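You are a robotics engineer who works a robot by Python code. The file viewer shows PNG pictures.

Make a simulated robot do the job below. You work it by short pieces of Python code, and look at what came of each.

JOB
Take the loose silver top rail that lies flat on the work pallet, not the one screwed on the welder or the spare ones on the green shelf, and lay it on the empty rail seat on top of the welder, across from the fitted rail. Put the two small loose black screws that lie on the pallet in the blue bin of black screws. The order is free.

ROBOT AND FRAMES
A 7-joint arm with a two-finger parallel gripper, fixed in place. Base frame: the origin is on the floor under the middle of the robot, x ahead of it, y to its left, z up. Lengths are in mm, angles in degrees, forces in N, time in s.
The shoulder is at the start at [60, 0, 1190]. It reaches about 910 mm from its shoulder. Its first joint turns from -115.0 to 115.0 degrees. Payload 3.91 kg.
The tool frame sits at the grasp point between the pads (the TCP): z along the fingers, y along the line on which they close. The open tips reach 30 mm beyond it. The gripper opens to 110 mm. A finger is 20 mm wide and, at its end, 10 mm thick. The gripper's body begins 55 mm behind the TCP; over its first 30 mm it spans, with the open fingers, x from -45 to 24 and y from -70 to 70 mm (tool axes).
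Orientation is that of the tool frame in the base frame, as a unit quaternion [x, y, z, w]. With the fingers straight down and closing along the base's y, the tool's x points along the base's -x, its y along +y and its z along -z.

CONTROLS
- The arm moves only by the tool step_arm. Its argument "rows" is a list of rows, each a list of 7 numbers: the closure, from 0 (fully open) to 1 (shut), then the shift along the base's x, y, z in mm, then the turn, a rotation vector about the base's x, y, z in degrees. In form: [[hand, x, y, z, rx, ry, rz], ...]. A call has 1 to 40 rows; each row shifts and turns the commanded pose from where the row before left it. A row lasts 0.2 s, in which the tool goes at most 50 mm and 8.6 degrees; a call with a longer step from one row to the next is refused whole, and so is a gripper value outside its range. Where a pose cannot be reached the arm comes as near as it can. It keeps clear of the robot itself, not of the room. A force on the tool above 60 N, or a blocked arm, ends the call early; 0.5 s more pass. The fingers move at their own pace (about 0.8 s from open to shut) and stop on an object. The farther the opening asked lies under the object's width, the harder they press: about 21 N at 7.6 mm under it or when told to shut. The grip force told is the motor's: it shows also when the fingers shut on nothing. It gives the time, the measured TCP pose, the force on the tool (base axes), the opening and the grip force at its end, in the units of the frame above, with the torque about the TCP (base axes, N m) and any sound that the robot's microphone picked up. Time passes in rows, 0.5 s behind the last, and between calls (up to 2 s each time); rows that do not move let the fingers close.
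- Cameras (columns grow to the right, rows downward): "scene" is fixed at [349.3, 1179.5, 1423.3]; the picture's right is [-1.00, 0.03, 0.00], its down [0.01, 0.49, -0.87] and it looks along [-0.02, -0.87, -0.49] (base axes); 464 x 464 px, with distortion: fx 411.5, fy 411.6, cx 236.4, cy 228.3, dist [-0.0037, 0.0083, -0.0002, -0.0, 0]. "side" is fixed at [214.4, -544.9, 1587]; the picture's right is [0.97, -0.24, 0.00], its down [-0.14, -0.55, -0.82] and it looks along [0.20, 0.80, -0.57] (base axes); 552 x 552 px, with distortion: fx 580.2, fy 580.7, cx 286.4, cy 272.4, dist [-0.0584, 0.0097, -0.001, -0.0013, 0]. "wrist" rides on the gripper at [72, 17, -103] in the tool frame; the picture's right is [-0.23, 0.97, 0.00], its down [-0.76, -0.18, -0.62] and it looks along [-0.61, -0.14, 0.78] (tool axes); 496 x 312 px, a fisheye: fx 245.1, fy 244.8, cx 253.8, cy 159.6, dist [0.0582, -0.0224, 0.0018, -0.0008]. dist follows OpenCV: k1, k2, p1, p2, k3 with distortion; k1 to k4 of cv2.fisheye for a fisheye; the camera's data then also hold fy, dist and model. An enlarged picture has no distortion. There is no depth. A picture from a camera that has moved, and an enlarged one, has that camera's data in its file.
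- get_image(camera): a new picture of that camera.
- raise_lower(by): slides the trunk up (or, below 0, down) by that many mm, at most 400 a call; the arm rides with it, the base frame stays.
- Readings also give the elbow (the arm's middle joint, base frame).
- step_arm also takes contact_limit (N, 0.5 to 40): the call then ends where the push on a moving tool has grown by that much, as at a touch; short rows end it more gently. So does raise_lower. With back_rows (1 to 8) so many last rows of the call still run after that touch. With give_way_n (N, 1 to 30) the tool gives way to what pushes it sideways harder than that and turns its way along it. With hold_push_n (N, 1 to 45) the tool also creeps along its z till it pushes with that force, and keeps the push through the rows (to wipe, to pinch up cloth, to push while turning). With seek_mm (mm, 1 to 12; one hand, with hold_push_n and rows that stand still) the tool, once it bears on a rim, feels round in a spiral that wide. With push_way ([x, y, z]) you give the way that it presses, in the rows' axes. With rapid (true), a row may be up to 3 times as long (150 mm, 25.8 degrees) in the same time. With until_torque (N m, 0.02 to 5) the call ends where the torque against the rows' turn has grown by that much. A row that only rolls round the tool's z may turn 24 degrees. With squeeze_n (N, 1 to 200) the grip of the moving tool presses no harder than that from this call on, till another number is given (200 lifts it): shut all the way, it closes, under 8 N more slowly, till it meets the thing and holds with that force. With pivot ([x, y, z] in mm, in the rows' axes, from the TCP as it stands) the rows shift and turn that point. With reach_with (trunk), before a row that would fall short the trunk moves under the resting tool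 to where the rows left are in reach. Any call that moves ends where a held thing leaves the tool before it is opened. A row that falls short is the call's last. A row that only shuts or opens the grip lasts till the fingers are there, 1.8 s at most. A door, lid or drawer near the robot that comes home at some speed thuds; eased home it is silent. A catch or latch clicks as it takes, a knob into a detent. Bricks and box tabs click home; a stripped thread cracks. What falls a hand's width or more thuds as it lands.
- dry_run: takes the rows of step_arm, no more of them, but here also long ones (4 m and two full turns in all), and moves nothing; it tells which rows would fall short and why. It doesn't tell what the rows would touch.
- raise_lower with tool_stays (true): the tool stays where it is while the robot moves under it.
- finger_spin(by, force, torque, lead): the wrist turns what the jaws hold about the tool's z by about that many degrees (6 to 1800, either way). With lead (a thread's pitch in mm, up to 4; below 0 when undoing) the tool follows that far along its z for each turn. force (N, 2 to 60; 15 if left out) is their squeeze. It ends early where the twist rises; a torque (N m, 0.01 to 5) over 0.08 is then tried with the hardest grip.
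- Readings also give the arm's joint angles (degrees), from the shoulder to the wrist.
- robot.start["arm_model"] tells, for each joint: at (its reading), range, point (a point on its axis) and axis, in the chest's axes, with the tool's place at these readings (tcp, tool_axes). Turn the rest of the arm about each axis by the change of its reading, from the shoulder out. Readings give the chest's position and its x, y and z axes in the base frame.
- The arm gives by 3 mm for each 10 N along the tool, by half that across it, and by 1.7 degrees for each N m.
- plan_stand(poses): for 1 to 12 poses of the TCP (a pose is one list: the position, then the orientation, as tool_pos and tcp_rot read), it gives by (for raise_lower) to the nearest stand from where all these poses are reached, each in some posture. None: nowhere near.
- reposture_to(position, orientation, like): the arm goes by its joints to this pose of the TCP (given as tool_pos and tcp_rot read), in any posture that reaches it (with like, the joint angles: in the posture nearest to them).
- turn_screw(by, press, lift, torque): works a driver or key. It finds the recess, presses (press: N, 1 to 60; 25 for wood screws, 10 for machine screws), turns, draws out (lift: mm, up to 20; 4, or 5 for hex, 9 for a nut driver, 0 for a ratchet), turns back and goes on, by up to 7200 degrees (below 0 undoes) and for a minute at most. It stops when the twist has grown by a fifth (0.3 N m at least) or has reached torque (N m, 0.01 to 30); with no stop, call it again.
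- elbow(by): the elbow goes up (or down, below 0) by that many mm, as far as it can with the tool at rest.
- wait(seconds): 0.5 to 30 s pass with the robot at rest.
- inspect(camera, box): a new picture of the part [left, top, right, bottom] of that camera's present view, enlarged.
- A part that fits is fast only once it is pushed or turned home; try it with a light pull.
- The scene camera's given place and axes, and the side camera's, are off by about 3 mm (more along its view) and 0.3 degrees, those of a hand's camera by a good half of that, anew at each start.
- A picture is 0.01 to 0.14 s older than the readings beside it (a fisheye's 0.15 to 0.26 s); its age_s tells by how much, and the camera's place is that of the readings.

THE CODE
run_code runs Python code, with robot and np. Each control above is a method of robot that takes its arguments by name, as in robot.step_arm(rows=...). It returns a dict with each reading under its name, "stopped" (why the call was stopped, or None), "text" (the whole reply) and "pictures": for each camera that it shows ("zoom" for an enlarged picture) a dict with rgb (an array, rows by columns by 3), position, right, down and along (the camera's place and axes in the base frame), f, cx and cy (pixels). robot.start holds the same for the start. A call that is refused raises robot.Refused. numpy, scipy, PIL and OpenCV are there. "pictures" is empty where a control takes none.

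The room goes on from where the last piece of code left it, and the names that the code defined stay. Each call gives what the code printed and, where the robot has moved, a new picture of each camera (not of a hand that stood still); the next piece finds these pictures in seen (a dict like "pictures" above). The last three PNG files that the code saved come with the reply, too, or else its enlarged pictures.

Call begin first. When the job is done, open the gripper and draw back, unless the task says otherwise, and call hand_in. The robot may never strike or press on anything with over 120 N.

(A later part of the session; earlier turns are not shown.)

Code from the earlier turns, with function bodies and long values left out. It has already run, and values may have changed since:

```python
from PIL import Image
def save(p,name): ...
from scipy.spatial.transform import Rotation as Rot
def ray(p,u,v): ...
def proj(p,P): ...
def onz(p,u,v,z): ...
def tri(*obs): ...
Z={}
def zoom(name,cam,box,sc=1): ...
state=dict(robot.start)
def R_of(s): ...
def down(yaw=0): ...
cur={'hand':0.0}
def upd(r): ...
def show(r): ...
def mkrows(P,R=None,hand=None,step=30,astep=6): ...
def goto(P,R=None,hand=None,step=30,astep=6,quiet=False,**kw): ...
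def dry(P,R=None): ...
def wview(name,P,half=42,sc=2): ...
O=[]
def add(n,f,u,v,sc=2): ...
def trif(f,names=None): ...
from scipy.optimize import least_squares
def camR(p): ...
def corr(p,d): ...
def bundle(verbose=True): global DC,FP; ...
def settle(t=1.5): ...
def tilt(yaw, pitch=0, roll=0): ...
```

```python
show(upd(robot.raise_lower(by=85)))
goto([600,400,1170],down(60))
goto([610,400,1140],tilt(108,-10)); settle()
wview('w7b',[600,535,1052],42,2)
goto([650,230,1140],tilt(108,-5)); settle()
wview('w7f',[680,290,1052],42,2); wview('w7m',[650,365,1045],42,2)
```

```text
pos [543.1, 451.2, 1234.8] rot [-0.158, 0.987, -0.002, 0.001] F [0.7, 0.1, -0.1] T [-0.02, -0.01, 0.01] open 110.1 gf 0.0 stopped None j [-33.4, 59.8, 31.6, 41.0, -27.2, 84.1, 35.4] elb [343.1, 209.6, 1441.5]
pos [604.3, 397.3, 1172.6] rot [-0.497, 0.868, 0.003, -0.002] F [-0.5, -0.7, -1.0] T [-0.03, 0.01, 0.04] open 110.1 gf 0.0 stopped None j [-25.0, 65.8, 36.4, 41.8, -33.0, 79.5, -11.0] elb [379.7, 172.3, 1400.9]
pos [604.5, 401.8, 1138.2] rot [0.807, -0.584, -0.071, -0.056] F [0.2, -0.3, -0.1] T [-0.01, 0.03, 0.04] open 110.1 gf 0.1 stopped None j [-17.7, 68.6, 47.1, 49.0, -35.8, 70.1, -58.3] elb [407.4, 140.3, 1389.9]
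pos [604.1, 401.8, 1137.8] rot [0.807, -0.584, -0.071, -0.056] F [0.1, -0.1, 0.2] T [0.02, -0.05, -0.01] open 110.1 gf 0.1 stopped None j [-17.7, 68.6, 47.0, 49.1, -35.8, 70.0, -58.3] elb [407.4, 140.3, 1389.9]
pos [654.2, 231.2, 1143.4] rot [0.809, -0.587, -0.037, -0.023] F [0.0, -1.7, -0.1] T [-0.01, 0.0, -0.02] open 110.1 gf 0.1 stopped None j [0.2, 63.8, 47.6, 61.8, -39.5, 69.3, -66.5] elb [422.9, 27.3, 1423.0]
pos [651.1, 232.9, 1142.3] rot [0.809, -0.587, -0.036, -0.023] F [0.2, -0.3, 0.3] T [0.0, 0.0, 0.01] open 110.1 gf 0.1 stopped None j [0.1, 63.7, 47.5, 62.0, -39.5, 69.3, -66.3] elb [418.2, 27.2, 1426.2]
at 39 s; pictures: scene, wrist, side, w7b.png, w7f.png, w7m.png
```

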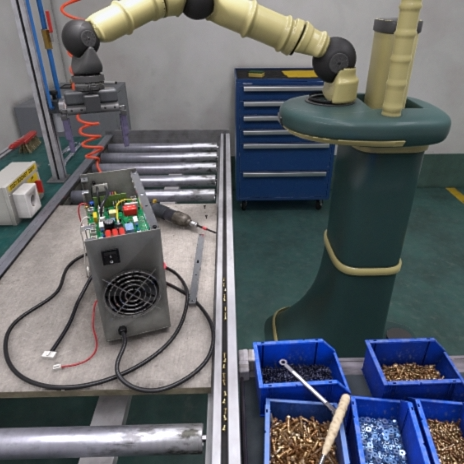

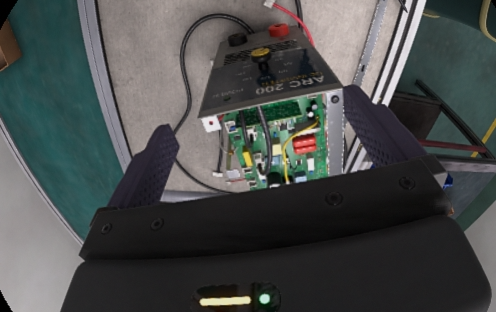

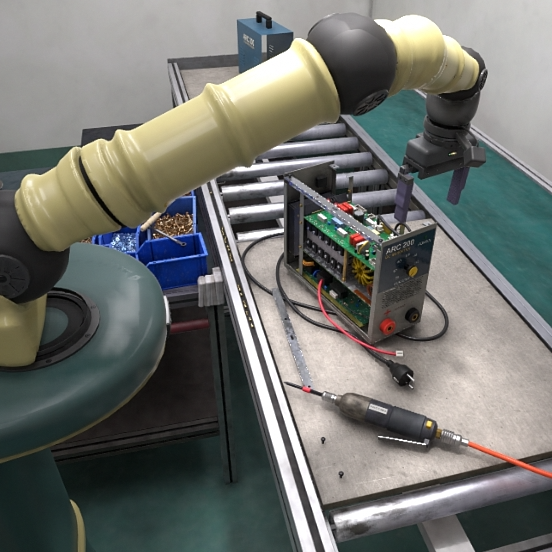

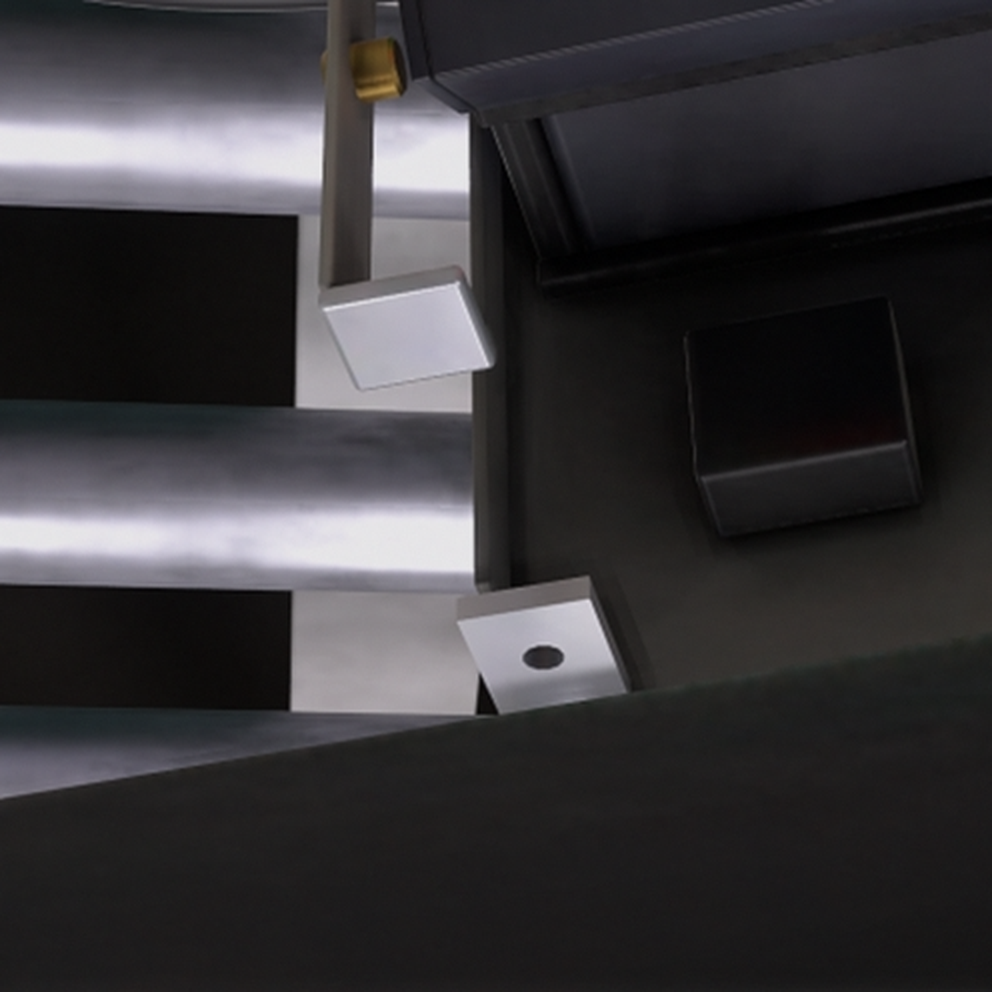

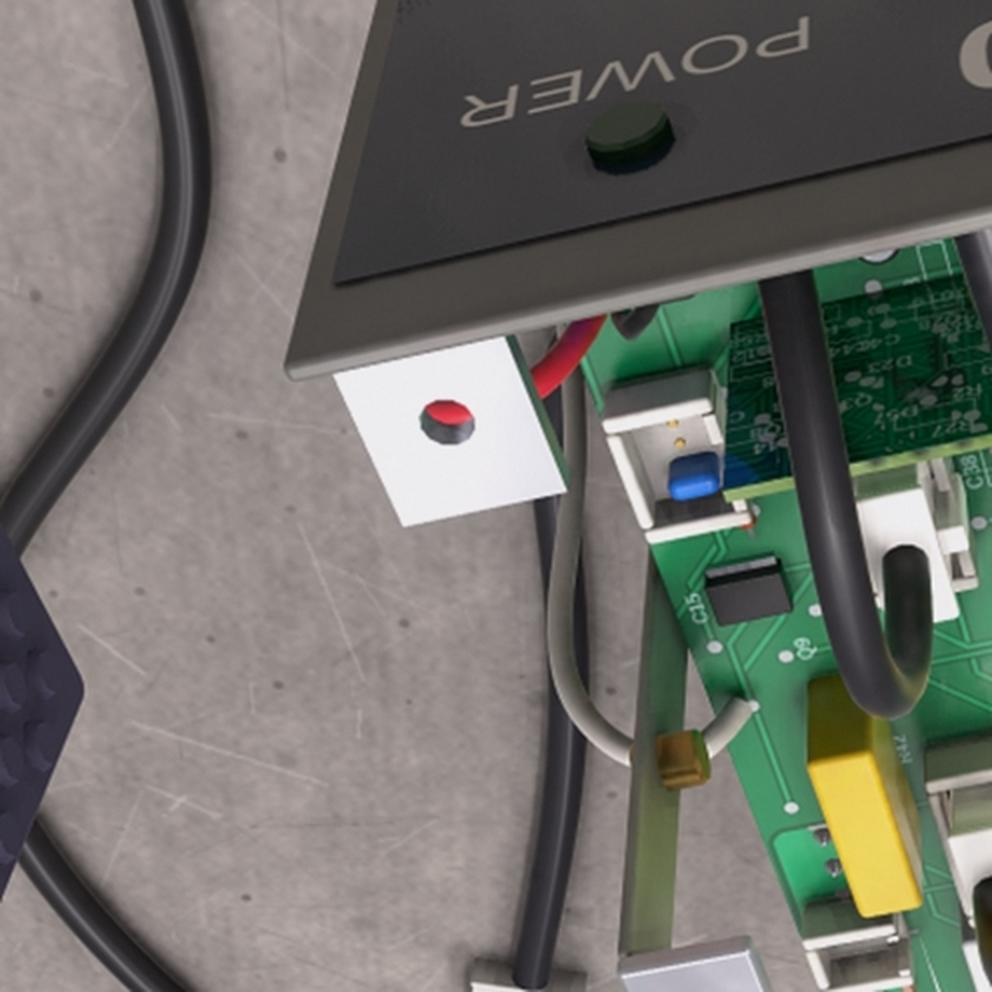

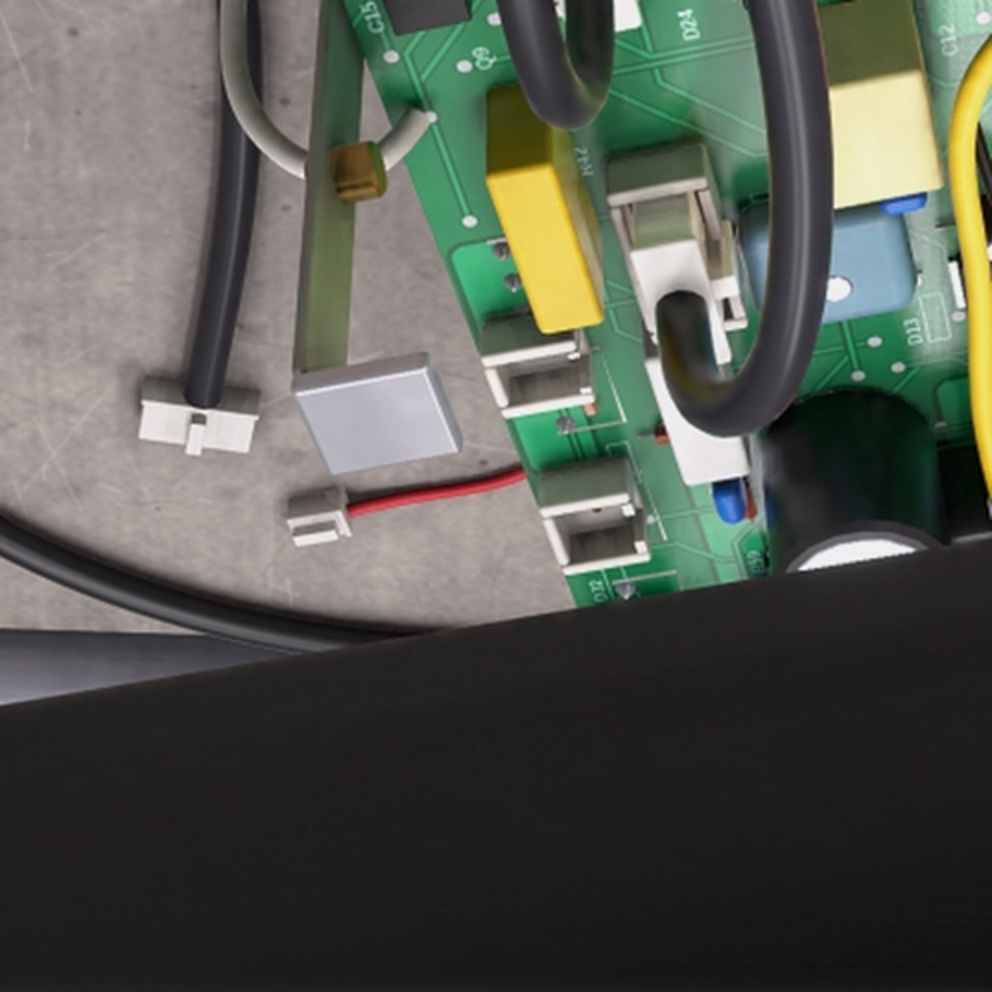

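```python
add('w7b','hb',543,657); add('w7b','tb1',592,597); add('w7b','tb4',457,622); add('w7b','m2',408,334)
add('w7f','hf',447,422); add('w7f','tf2',566,491); add('w7f','tf3',403,526); add('w7f','pf',291,371)
add('w7m','m1',379,421)
def bundle(verbose=True,sp=0.4,sr=0.08,only=None):
    global DC,FP,EP,poses
    feats=sorted({f for n,f,u,v in O if sum(1 for o in O if o[1]==f)>=2})
    X0=np.array([trif(f)[0] for f in feats])
    poses=sorted({tuple(np.round(Z[n]['position'],0)) for n,_,_,_ in O})
    def res(x):
        d=x[:6]; X=x[6:6+3*len(feats)].reshape(-1,3); E=x[6+3*len(feats):].reshape(-1,6); out=[]
        for n,f,u,v in O:
            if f not in feats: continue
            e=E[poses.index(tuple(np.round(Z[n]['position'],0)))]
            o,dd=ray(corr(Z[n],d+e),u,v); w=X[feats.index(f)]-o
            out+=list((w-dd*(w@dd))/0.15)
        out+=list(d[:3]/2.0)+list(d[3:]/0.2)
        out+=list((E[:,:3]/sp).ravel())+list((E[:,3:]/sr).ravel())
        return np.array(out)
    s=least_squares(res,np.r_[np.zeros(6),X0.ravel(),np.zeros(6*len(poses))])
    DC=s.x[:6]; FP=dict(zip(feats,s.x[6:6+3*len(feats)].reshape(-1,3))); EP=s.x[6+3*len(feats):].reshape(-1,6)
    cov=np.linalg.inv(s.jac.T@s.jac); sd=np.sqrt(np.diag(cov))
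    print('DC',DC,'sd',sd[:6],'cost',s.cost,'n',len(s.fun))
    if verbose:
        for i,f in enumerate(feats):
            if only is None or f in only: print(f,FP[f],'sd',sd[6+3*i:9+3*i])
        for p,e in zip(poses,EP): print(np.array(p),e)
bundle()
print('seat holes',np.linalg.norm(FP['hf']-FP['hb']))
def cz(n):
    k=tuple(np.round(Z[n]['position'],0))
    return corr(Z[n],DC+(EP[poses.index(k)] if k in poses else 0))
def pz(n,u,v,z,sc=2): return onz(cz(n),(u+.5)/sc-.5,(v+.5)/sc-.5,z)
zr=FP['rs'][2]
rf=pz('w1c',591,542,zr); print('rf',rf,np.linalg.norm(rf-FP['rn']))
print('far corners',pz('w1c',654,477,zr),pz('w1c',636,580,zr),'flange ends',pz('w1c',523,501,zr),pz('w1c',507,611,zr))
print('near flange ends',pz('w3a',477,429,zr),pz('w3a',662,381,zr))
zs=FP['m1'][2]
print('m1 corners',[pz('w7m',*q,zs) for q in [(295,394),(430,370),(461,451),(333,474)]])
print('m2 corners',[pz('w7b',*q,zs) for q in [(321,308),(460,281),(495,366),(360,390)]])
```

```text
DC [-0.64  0.37  0.43  0.02 -0.19  0.32] sd [0.46 1.31 1.5  0.12 0.09 0.1 ] cost 23.957532754348595 n 249
d1 [409.57 184.22 814.3 ] sd [0.36 0.39 2.12]
d2 [426.74  -6.09 813.94] sd [0.4  0.49 2.19]
d3 [441.99  18.65 813.99] sd [0.38 0.44 2.19]
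d4 [460.59  -1.3  813.89] sd [0.41 0.48 2.2 ]
hb [ 594.36  559.93 1053.21] sd [0.59 0.84 2.03]
hf [ 686.89  281.15 1051.25] sd [0.49 0.43 2.02]
m1 [ 664.58  350.28 1049.96] sd [0.49 0.47 2.06]
m2 [ 610.74  510.25 1052.2 ] sd [0.52 0.65 1.99]
pf [ 697.79  271.94 1058.83] sd [0.5  0.44 2.02]
rc1 [422.72 150.19 822.46] sd [0.33 0.36 2.12]
rc2 [437.77 149.66 822.55] sd [0.34 0.39 2.16]
rm [434.04 350.27 825.  ] sd [0.65 0.7  2.25]
rn [430.44 157.5  823.14] sd [0.34 0.36 2.13]
rs [433.02 292.51 824.38] sd [0.54 0.54 2.18]
sA [420.03  37.78 823.73] sd [0.35 0.41 2.15]
sB [427.88 -32.52 823.66] sd [0.43 0.54 2.2 ]
tb1 [ 590.24  549.36 1053.12] sd [0.57 0.79 2.02]
tb4 [ 603.85  554.02 1053.25] sd [0.58 0.82 2.02]
tf1 [ 683.55  268.64 1051.04] sd [0.59 0.47 2.05]
tf2 [ 677.36  287.63 1051.03] sd [0.47 0.42 2.02]
tf3 [ 691.07  292.05 1051.2 ] sd [0.5  0.45 2.04]
tf4 [ 697.46  272.84 1050.89] sd [0.62 0.47 2.06]
tip [385.28 167.6  835.61] sd [0.35 0.37 2.09]
[ 328.  315. 1082.] [-0.35  0.33 -0.29 -0.04 -0.12 -0.03]
[ 338.  151. 1065.] [ 0.16 -0.32  0.    0.06  0.04  0.04]
[ 405.  -63. 1046.] [-0.38 -0.1   0.1   0.02 -0.04 -0.03]
[ 443.  200. 1053.] [-0.2  -0.22 -0.06  0.01 -0.02  0.01]
[ 470.  444. 1254.] [ 0.24  0.17 -0.16 -0.02  0.05  0.09]
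[ 515.  284. 1253.] [-0.1   0.44  0.36 -0.08 -0.06 -0.02]
[ 617.  312. 1228.] [ 0.46 -0.17  0.15  0.07  0.11 -0.03]
[ 662.  150. 1239.] [ 0.15 -0.11 -0.09 -0.    0.01  0.02]
seat holes 293.737204242846
rf [437.03 451.44 824.38] 294.01052433999075
far corners [429.61 458.81 824.38] [444.35 458.78 824.38] flange ends [428.68 441.01 824.38] [444.68 440.73 824.38]
near flange ends [422.44 168.05 824.38] [439.2  167.76 824.38]
m1 corners [array([ 672.68,  346.84, 1049.96]), array([ 659.85,  342.83, 1049.96]), array([ 656.39,  354.01, 1049.96]), array([ 668.88,  358.03, 1049.96])]
m2 corners [array([ 618.85,  509.26, 1049.96]), array([ 606.08,  504.97, 1049.96]), array([ 602.13,  516.81, 1049.96]), array([ 614.94,  520.9 , 1049.96])]
at 39 s; pictures: none, as the robot has not moved
```

```python
CMD={'p':np.array(state['tool_pos'],float),'R':R_of(state)}
def resync():
    CMD['p']=np.array(state['tool_pos'],float); CMD['R']=R_of(state)
def goto(P,R=None,hand=None,step=30,astep=6,quiet=False,ease=True,**kw):
    hand=cur['hand'] if hand is None else hand; cur['hand']=hand
    R=CMD['R'] if R is None else R
    d=np.array(P,float)-CMD['p']; rv=(R*CMD['R'].inv()).as_rotvec(degrees=True)
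    n=max(1,int(np.ceil(np.linalg.norm(d)/step)),int(np.ceil(np.linalg.norm(rv)/astep)))
    w=np.ones(n)
    if ease and n>=2: w=np.r_[0.3,0.7,np.ones(n-1),0.7,0.3] 
    w=w/w.sum()
    rows=[[float(hand),*map(float,d*k),*map(float,rv*k)] for k in w]
    for i in range(0,len(rows),40):
        r=upd(robot.step_arm(rows=rows[i:i+40],**kw))
        if r['stopped']: break
    if r['stopped']: resync(); print('STOP:',r['text'])
    else: CMD['p']=np.array(P,float); CMD['R']=R
    if 'short' in r['text'] or 'sound' in r['text'] or 'heard' in r['text']: print(r['text'])
    if not quiet: show(r)
    return r
def grip(h,n=1,**kw):
    cur['hand']=h; r=upd(robot.step_arm(rows=[[float(h),0,0,0,0,0,0]]*n,**kw)); show(r); return r
def hand_for(w): return 1-w/110.
goto([470,80,1150],down(50)); goto([440,20,1130],down(0))
r=upd(robot.raise_lower(by=-170)); show(r); print(r['text']); CMD['p'][2]-=170
grip(hand_for(30)); settle()
print(CMD['p'])
```

```text
pos [469.2, 79.6, 1150.1] rot [-0.423, 0.906, -0.002, 0.0] F [-0.3, 0.9, 0.5] T [-0.01, 0.02, 0.0] open 110.1 gf 0.0 stopped None j [15.0, 32.4, 33.8, 119.3, -30.4, 36.8, -10.3] elb [289.8, -43.0, 1586.1]
pos [439.1, 19.1, 1129.6] rot [0.0, 1.0, -0.001, -0.002] F [-0.3, 0.2, 0.1] T [0.0, 0.0, -0.01] open 110.1 gf 0.0 stopped None j [12.9, 29.1, 19.7, 127.1, -21.5, 26.9, 23.6] elb [276.6, -36.2, 1594.6]
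pos [438.4, 17.9, 959.9] rot [-0.001, 1.0, -0.001, -0.002] F [-0.2, 0.6, -1.0] T [-0.01, 0.0, 0.0] open 110.1 gf 0.1 stopped None j [12.8, 29.2, 19.4, 127.3, -21.5, 26.7, 23.6] elb [277.8, -38.0, 1427.6]
time_s: 47.9
tool_pos: [438.4, 17.9, 959.9]
tcp_rot: [-0.001, 1.0, -0.001, -0.002]
ft_force: [-0.2, 0.6, -1.0]
wrist_torque: [-0.01, 0.0, 0.0]
opening: 110.1
gripper_force: 0.1
joint angles: [12.8, 29.2, 19.4, 127.3, -21.5, 26.7, 23.6]
elbow: [277.8, -38.0, 1427.6]
trunk travel left (down, up): [-690.0, 300.0]
chest position: [0.3, 0.1, 1105.4]
chest axes: [[1.0, -0.0002, -0.0002], [0.0002, 1.0, 0.0], [0.0002, 0.0, 1.0]]
pos [439.0, 18.7, 959.0] rot [0.002, 1.0, -0.002, -0.001] F [-0.7, -0.1, -0.4] T [-0.01, -0.02, -0.03] open 30.0 gf 0.1 stopped None j [12.7, 29.2, 19.3, 127.2, -21.4, 26.7, 23.9] elb [278.0, -37.3, 1427.8]
pos [438.9, 18.7, 958.8] rot [0.002, 1.0, -0.001, -0.001] F [-0.2, -0.3, 0.6] T [0.04, -0.05, 0.0] open 30.0 gf 0.0 stopped None j [12.7, 29.2, 19.3, 127.2, -21.4, 26.7, 23.9] elb [278.0, -37.3, 1427.8]
[440.  20. 960.]
at 50 s; pictures: scene, wrist, side
```

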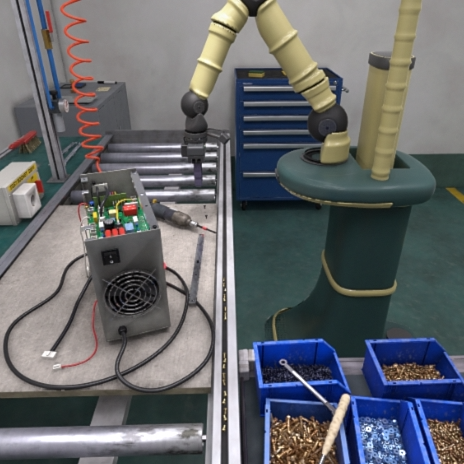

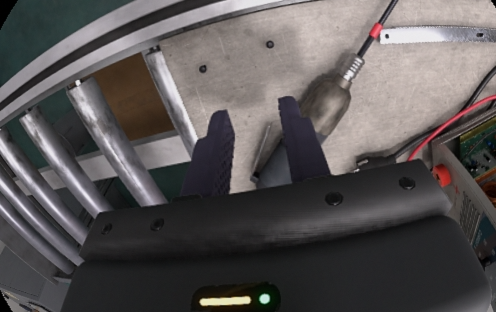

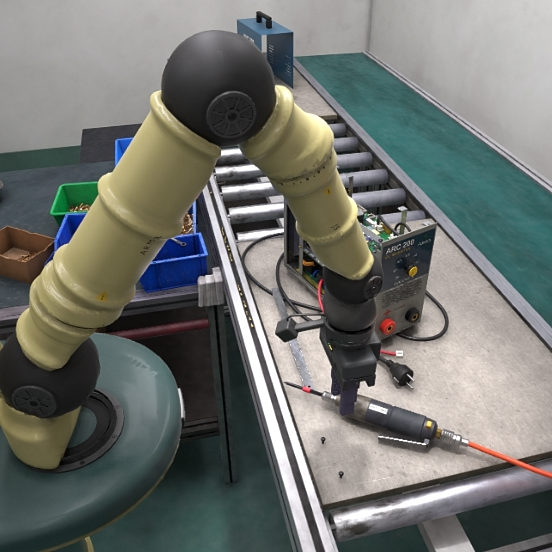

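```python
sp=robot.start['pictures']['side']
print('lever',onz(sp,378,437,825),onz(sp,428,444,825),'pallet edge',onz(sp,345,502,814),onz(sp,400,491,814))
zoom('f30','wrist',[200,70,310,180],2)
goto([460,-10,858],down(0)); settle(1)
r=goto([460,-10,838],step=1.0,ease=False,contact_limit=3); settle(1)
```

```text
lever [509.3   23.33 825.  ] [583.13 -10.34 825.  ] pallet edge [421.52 -71.36 814.  ] [508.92 -74.1  814.  ]
pos [459.2, -11.1, 855.9] rot [0.002, 1.0, -0.001, -0.001] F [-0.2, 0.3, 0.5] T [0.0, -0.01, 0.02] open 30.0 gf 0.0 stopped None j [8.6, 44.6, 8.9, 123.6, -27.8, 13.7, 25.3] elb [355.1, -39.9, 1359.8]
pos [461.6, -12.4, 856.1] rot [0.002, 1.0, -0.001, -0.001] F [0.0, 0.8, 0.0] T [-0.01, -0.04, 0.01] open 30.0 gf 0.1 stopped None j [8.7, 44.7, 8.9, 123.5, -27.9, 13.8, 25.2] elb [355.4, -40.0, 1354.1]
STOP: time_s: 55.9
tool_pos: [459.3, -10.4, 847.0]
tcp_rot: [0.001, 1.0, -0.001, -0.001]
ft_force: [0.7, 0.0, 0.1]
wrist_torque: [-0.03, 0.02, -0.01]
opening: 30.0
gripper_force: 0.0
joint angles: [7.9, 45.9, 8.0, 123.4, -28.1, 12.5, 25.4]
elbow: [360.4, -37.3, 1346.6]
joints allow a turn about the tool's z of: [240.0, -240.0]
trunk travel left (down, up): [-691.0, 299.0]
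chest position: [-0.2, 0.1, 1105.4]
chest axes: [[1.0, -0.0013, -0.0001], [0.0013, 1.0, 0.0], [0.0001, 0.0, 1.0]]
stopped in row 12: the force on the tool changed by as much as was asked; the commanded pose now lies on the row's line, as far along as the tool got
pos [459.3, -10.4, 847.0] rot [0.001, 1.0, -0.001, -0.001] F [0.7, 0.0, 0.1] T [-0.03, 0.02, -0.01] open 30.0 gf 0.0 stopped stopped in row 12: the force on the tool changed by as much as was asked; the commanded pose now lies on the row's line, as far along as the tool got j [7.9, 45.9, 8.0, 123.4, -28.1, 12.5, 25.4] elb [360.4, -37.3, 1346.6]
pos [459.9, -10.6, 848.3] rot [0.001, 1.0, -0.001, -0.001] F [1.0, 0.1, 0.4] T [0.0, 0.0, 0.02] open 30.0 gf 0.1 stopped None j [7.9, 45.9, 8.0, 123.4, -28.1, 12.5, 25.4] elb [363.5, -36.1, 1351.3]
at 57 s; pictures: scene, wrist, side, f30.png
```

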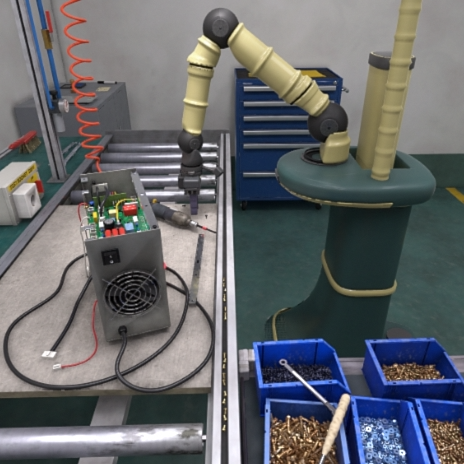

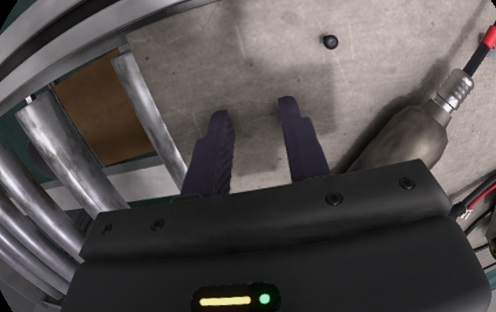

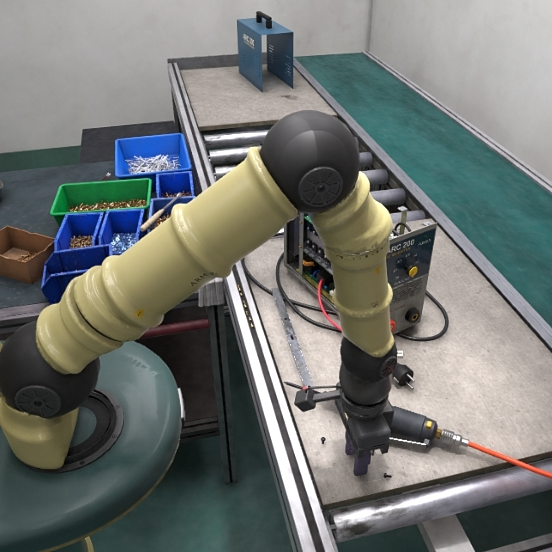

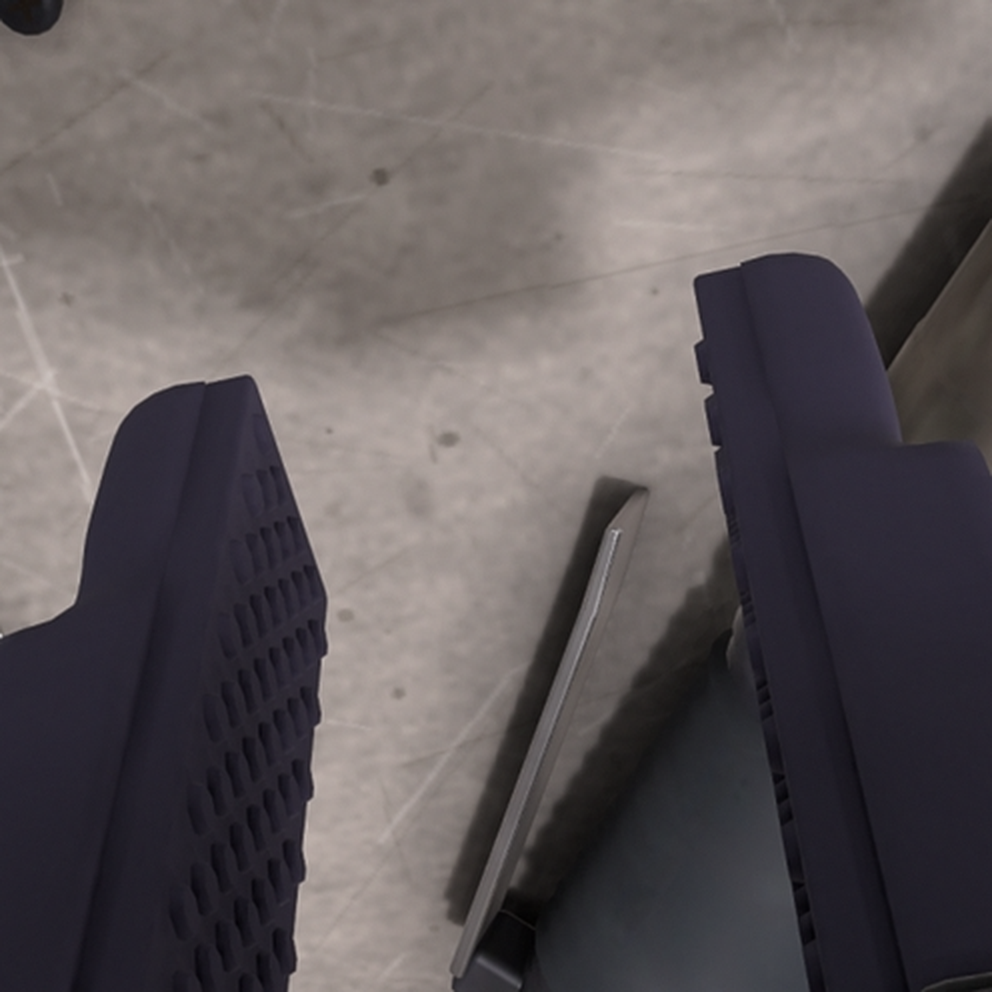

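```python
zoom('sb','side',[310,420,410,520],2); zoom('cb','scene',[165,185,235,255],2)
print(onz(sp,388,476,817))
```

```text
[500.07 -46.19 817.  ]
at 57 s; pictures: sb.png, cb.png
```

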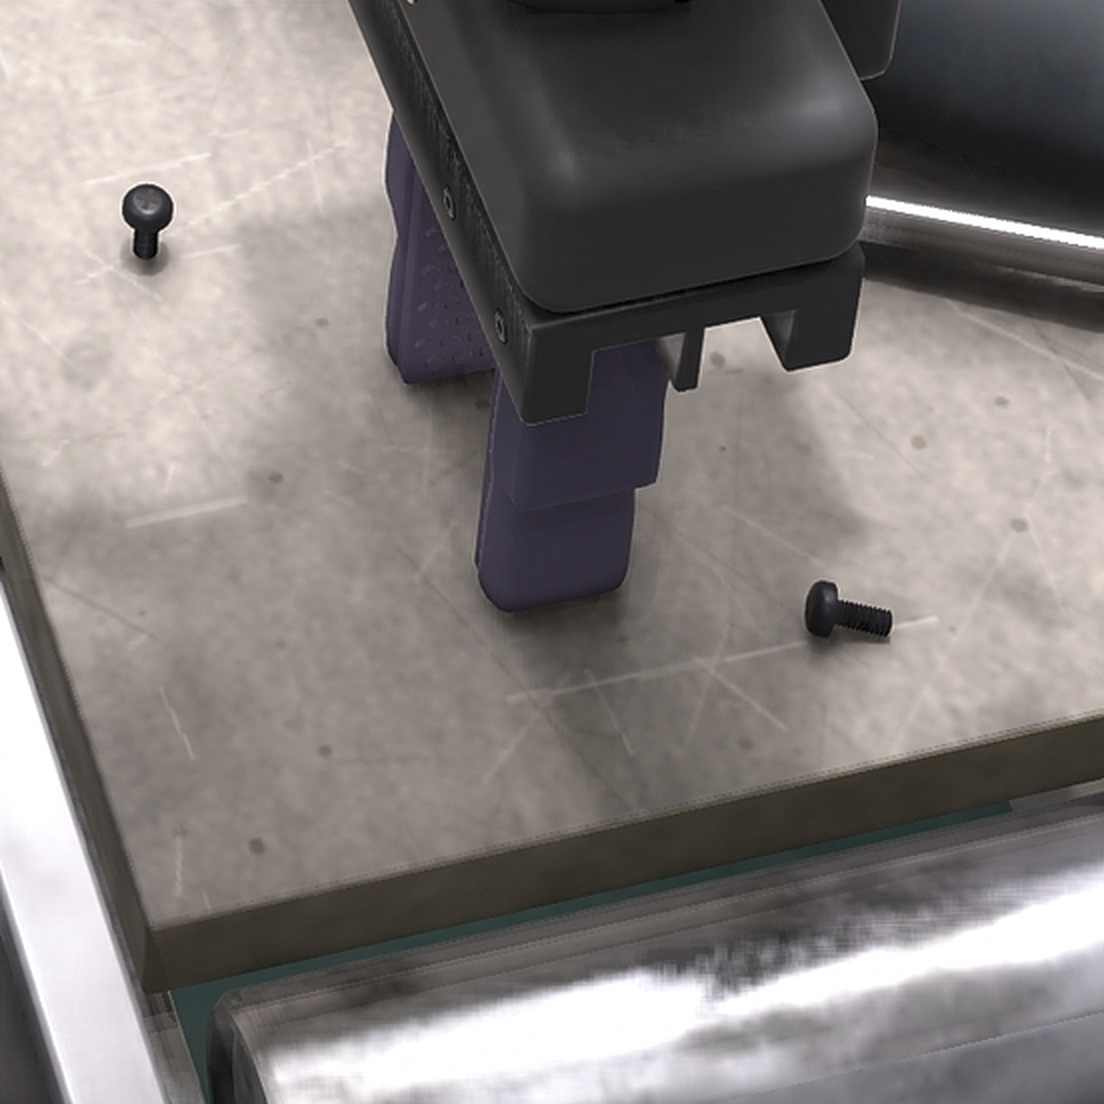

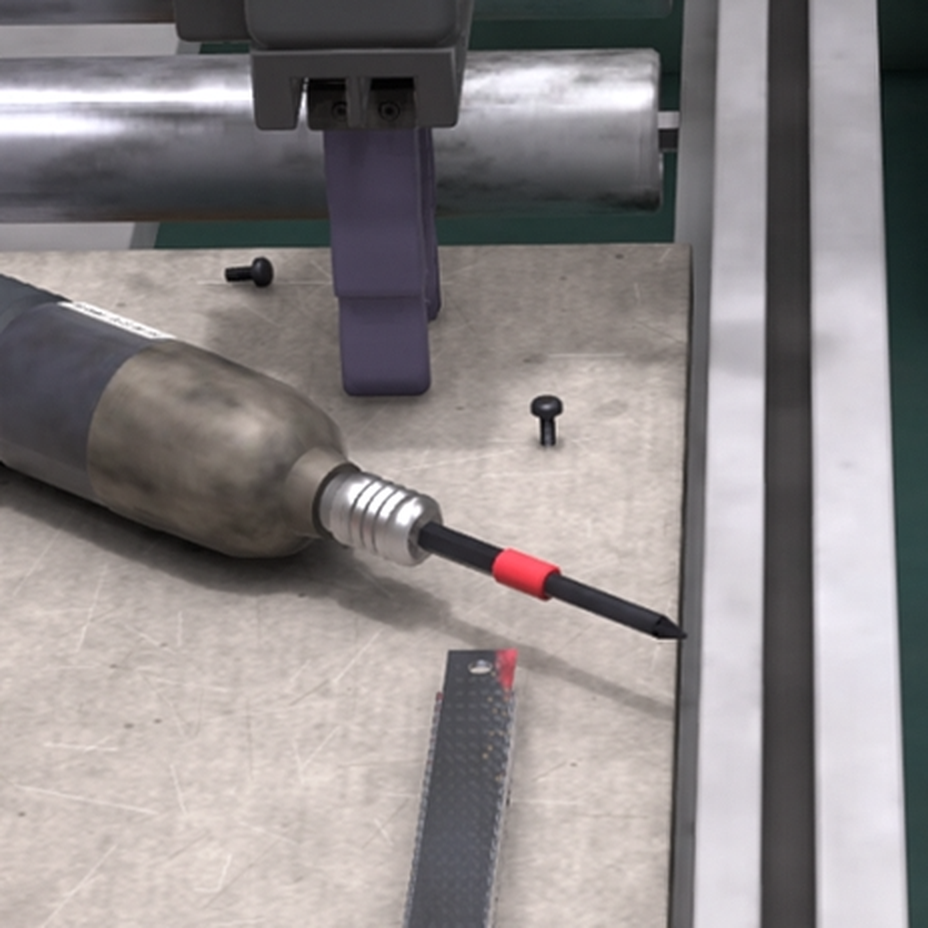

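```python
def fmean(t=1.0):
    r=upd(robot.wait(seconds=t)); return np.array(r['ft_force']),np.array(r['tool_pos'])
print(fmean())
for i in range(6):
    goto(CMD['p']+[0,0,-1],quiet=True,ease=False)
    f,p=fmean(0.6); print(CMD['p'],p,f)
    if f[2]>4: break
goto(CMD['p']+[0,0,15],step=4)
```

```text
(array([ 0. , -0.1, -0.9]), array([459.9, -10.7, 848.3]))
[459.3 -10.4 846. ] [458.2 -12.3 848. ] [-1.8  0.4  2.1]
[459.3 -10.4 845. ] [458.7 -12.7 847.9] [-2.5 -0.7  7.6]
pos [458.8, -12.8, 860.4] rot [0.002, 1.0, 0.0, -0.001] F [-0.4, 0.4, 0.5] T [-0.03, 0.01, 0.01] open 30.4 gf 0.1 stopped None j [8.9, 43.9, 9.1, 123.9, -27.5, 14.1, 24.7] elb [355.7, -40.2, 1360.4]
at 62 s; pictures: scene, wrist, side
```

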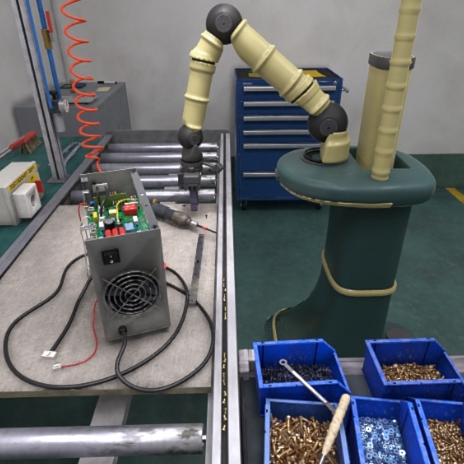

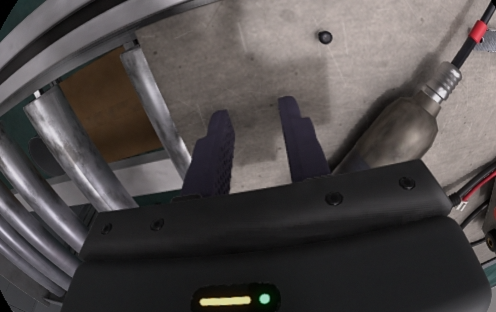

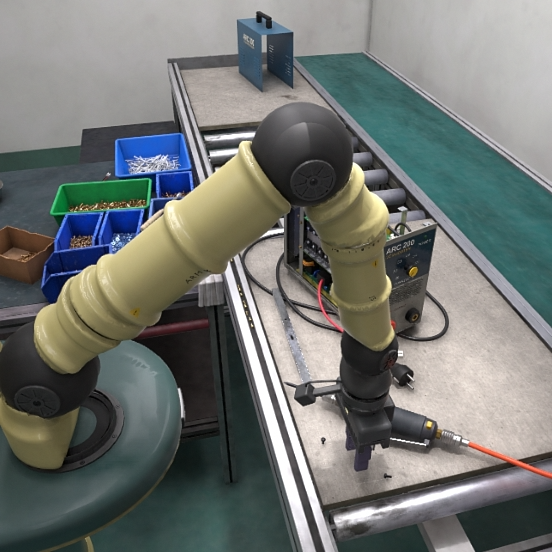

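```python
r=upd(robot.get_image(camera='wrist')); print(r.keys())
pw=r['pictures']['wrist']; settle(0.5)
Rt=R_of(state); pw=robot.get_image(camera='wrist')['pictures']['wrist']
CAMP=Rt.inv().apply(np.array(pw['position'])-np.array(state['tool_pos'])); CAMR=Rt.inv().as_matrix()@camR(pw)
print(CAMP,CAMR.T)
p0=robot.start['pictures']['wrist']; R0=R_of(robot.start)
print(R0.inv().apply(np.array(p0['position'])-np.array(robot.start['tool_pos'])),(R0.inv().as_matrix()@camR(p0)).T)
def tool_pic(p):
    q=dict(p); q['position']=CAMP; q['right'],q['down'],q['along']=CAMR.T; return corr(q,DC)
def tray(n,u,v,sc=2): return ray(tool_pic(Z[n]),(u+.5)/sc-.5,(v+.5)/sc-.5)
def tony(n,u,v,y):
    o,d=tray(n,u,v); return o+d*(y-o[1])/d[1]
for (n1,u1,v1,n2,u2,v2,s) in [('f30',251,377,'w1a',574,668,-1),('f30',695,278,'w1c',156,713,1)]:
    o,d1=tray(n1,u1,v1); o,d2=tray(n2,u2,v2)
    A=np.stack([d1,-d2],1); t=np.linalg.lstsq(A,np.array([0,-40.*s,0]),rcond=None)[0]
    print(o+d1*t[0],o+d2*t[1])
goto([460,-10,920],step=10); settle(1)
wview('w8',[460,-5,818],60,2)
```

```text
dict_keys(['stopped', 'text', 'taken', 'pictures'])
pos [458.7, -12.9, 860.3] rot [0.003, 1.0, 0.0, -0.001] F [-0.9, 0.2, 0.5] T [-0.01, -0.01, 0.03] open 30.4 gf 0.1 stopped None j [8.9, 43.9, 9.1, 123.9, -27.5, 14.1, 24.7] elb [355.7, -40.2, 1360.4]
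[  72.52   17.77 -104.16] [[-0.23  0.97  0.  ]
 [-0.76 -0.18 -0.62]
 [-0.61 -0.14  0.78]]
[  71.77   17.34 -103.8 ] [[-0.23  0.97  0.  ]
 [-0.76 -0.18 -0.62]
 [-0.61 -0.14  0.78]]
[  9.65 -14.91  30.69] [  9.72 -54.91  30.72]
[ 9.41 16.83 31.4 ] [ 9.44 56.83 31.41]
pos [459.0, -10.6, 919.0] rot [0.003, 1.0, -0.001, -0.001] F [-0.3, -0.2, 0.2] T [0.03, 0.0, -0.02] open 30.4 gf 0.0 stopped None j [13.5, 35.9, 15.2, 124.2, -23.8, 22.7, 21.3] elb [314.2, -51.9, 1400.0]
pos [459.0, -10.5, 918.8] rot [0.003, 1.0, -0.001, -0.001] F [-0.3, 0.6, 0.0] T [0.01, -0.02, -0.04] open 30.4 gf 0.1 stopped None j [13.5, 35.9, 15.2, 124.2, -23.8, 22.7, 21.3] elb [314.2, -51.9, 1400.0]
at 66 s; pictures: scene, wrist, side, w8.png
```

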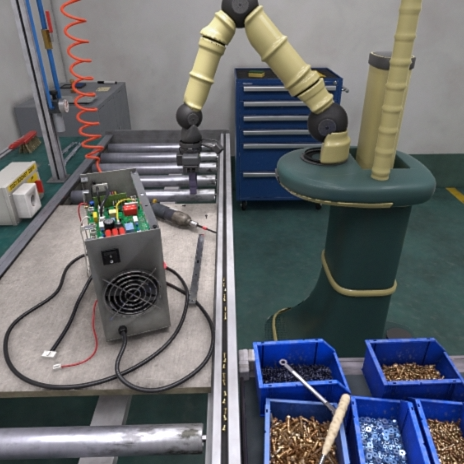

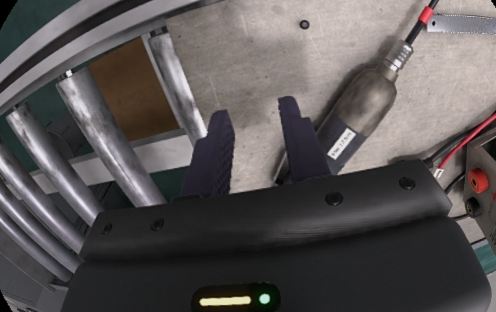

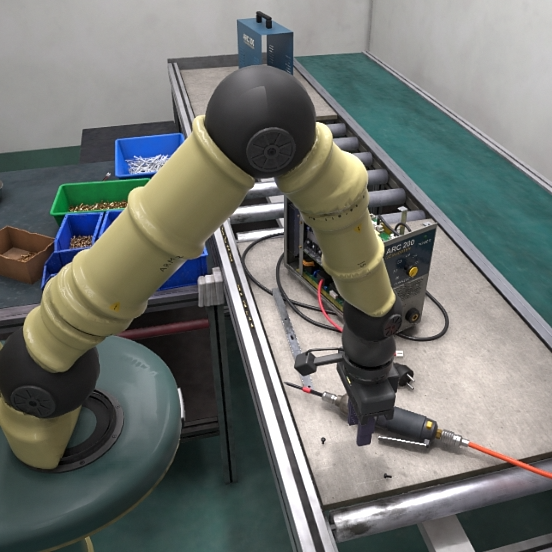

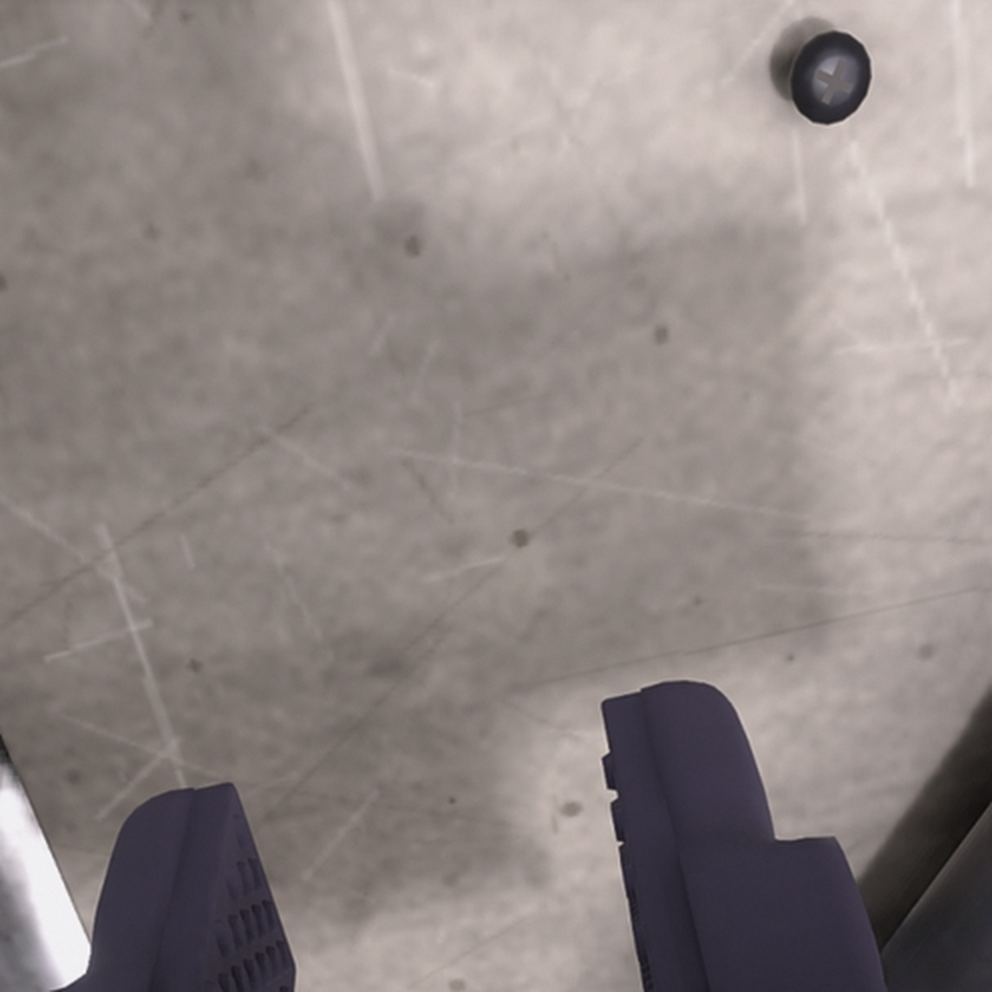

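```python
def wc(n): return corr(Z[n],DC)
def wz(n,u,v,z,sc=2): return onz(wc(n),(u+.5)/sc-.5,(v+.5)/sc-.5,z)
print('A',wz('w8',831,77,826.5),'d4',wz('w8',520,538,817),'d2',wz('w8',412,245,817))
goto([420,37,920],step=10,hand=hand_for(26)); goto([420,37,880],step=6); settle(1)
wview('w9',[420,37,826],42,2)
```

```text
A [420.47  36.27 826.5 ] d4 [460.26  -2.39 817.  ] d2 [426.89  -7.13 817.  ]
pos [420.1, 33.9, 918.7] rot [0.003, 1.0, -0.001, -0.001] F [-0.3, 0.9, 0.8] T [-0.01, 0.01, -0.02] open 26.1 gf 0.0 stopped None j [4.4, 33.0, 12.4, 131.6, -23.4, 17.5, 28.7] elb [301.3, -10.1, 1408.2]
pos [421.3, 36.9, 878.8] rot [0.001, 1.0, -0.001, -0.001] F [0.3, 0.9, -0.4] T [0.02, -0.02, 0.01] open 26.1 gf 0.2 stopped None j [0.1, 39.0, 7.3, 131.3, -25.3, 11.0, 30.6] elb [334.1, 5.9, 1386.0]
pos [421.3, 37.1, 878.9] rot [0.001, 1.0, -0.001, -0.001] F [0.5, 0.2, 0.0] T [0.04, -0.03, 0.0] open 26.1 gf 0.0 stopped None j [0.1, 39.0, 7.3, 131.3, -25.3, 11.0, 30.6] elb [334.7, 6.1, 1384.0]
at 72 s; pictures: scene, wrist, side, w9.png
```

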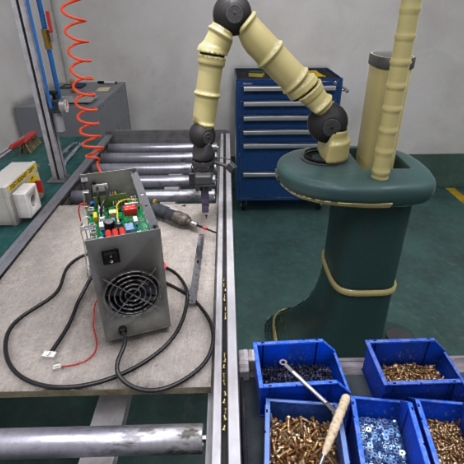

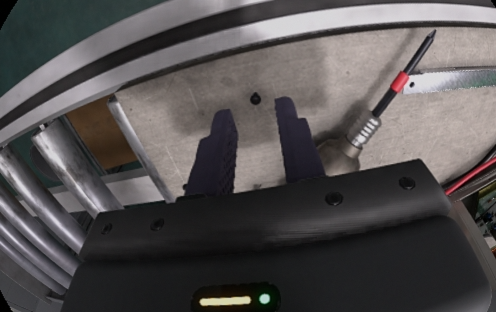

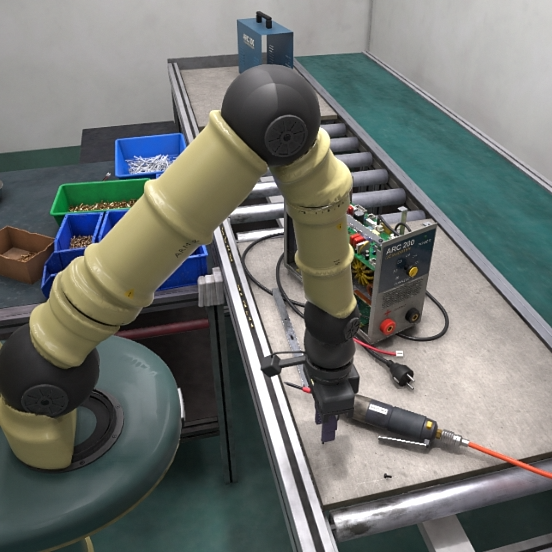

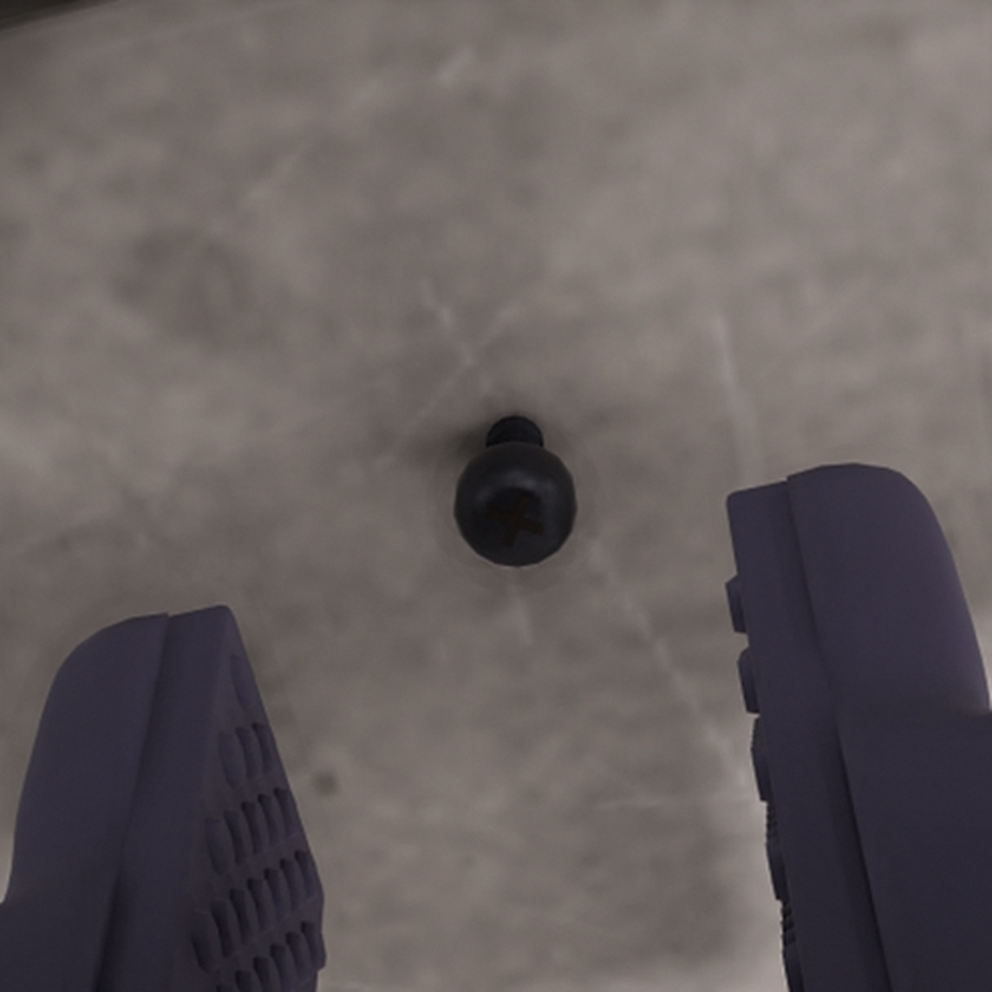

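```python
A=wz('w9',515,503,826.5); print('A',A, 'tool',state['tool_pos'])
goto([420,36,852],step=3); settle(1)
wview('w10',[420,37,826],42,2)
```

```text
A [418.62  37.25 826.5 ] tool [421.3, 37.1, 878.9]
pos [420.2, 35.8, 852.6] rot [0.001, 1.0, -0.001, -0.001] F [0.3, 0.2, 0.3] T [0.02, 0.0, 0.03] open 26.1 gf 0.0 stopped None j [-2.4, 43.3, 4.0, 130.9, -25.8, 6.7, 31.1] elb [351.8, 16.5, 1363.3]
pos [420.1, 35.8, 852.6] rot [0.001, 1.0, -0.001, -0.001] F [0.0, -0.2, -0.2] T [-0.04, 0.0, -0.02] open 26.1 gf 0.0 stopped None j [-2.4, 43.3, 4.1, 130.9, -25.8, 6.7, 31.1] elb [351.8, 16.5, 1363.3]
at 76 s; pictures: scene, wrist, side, w10.png
```

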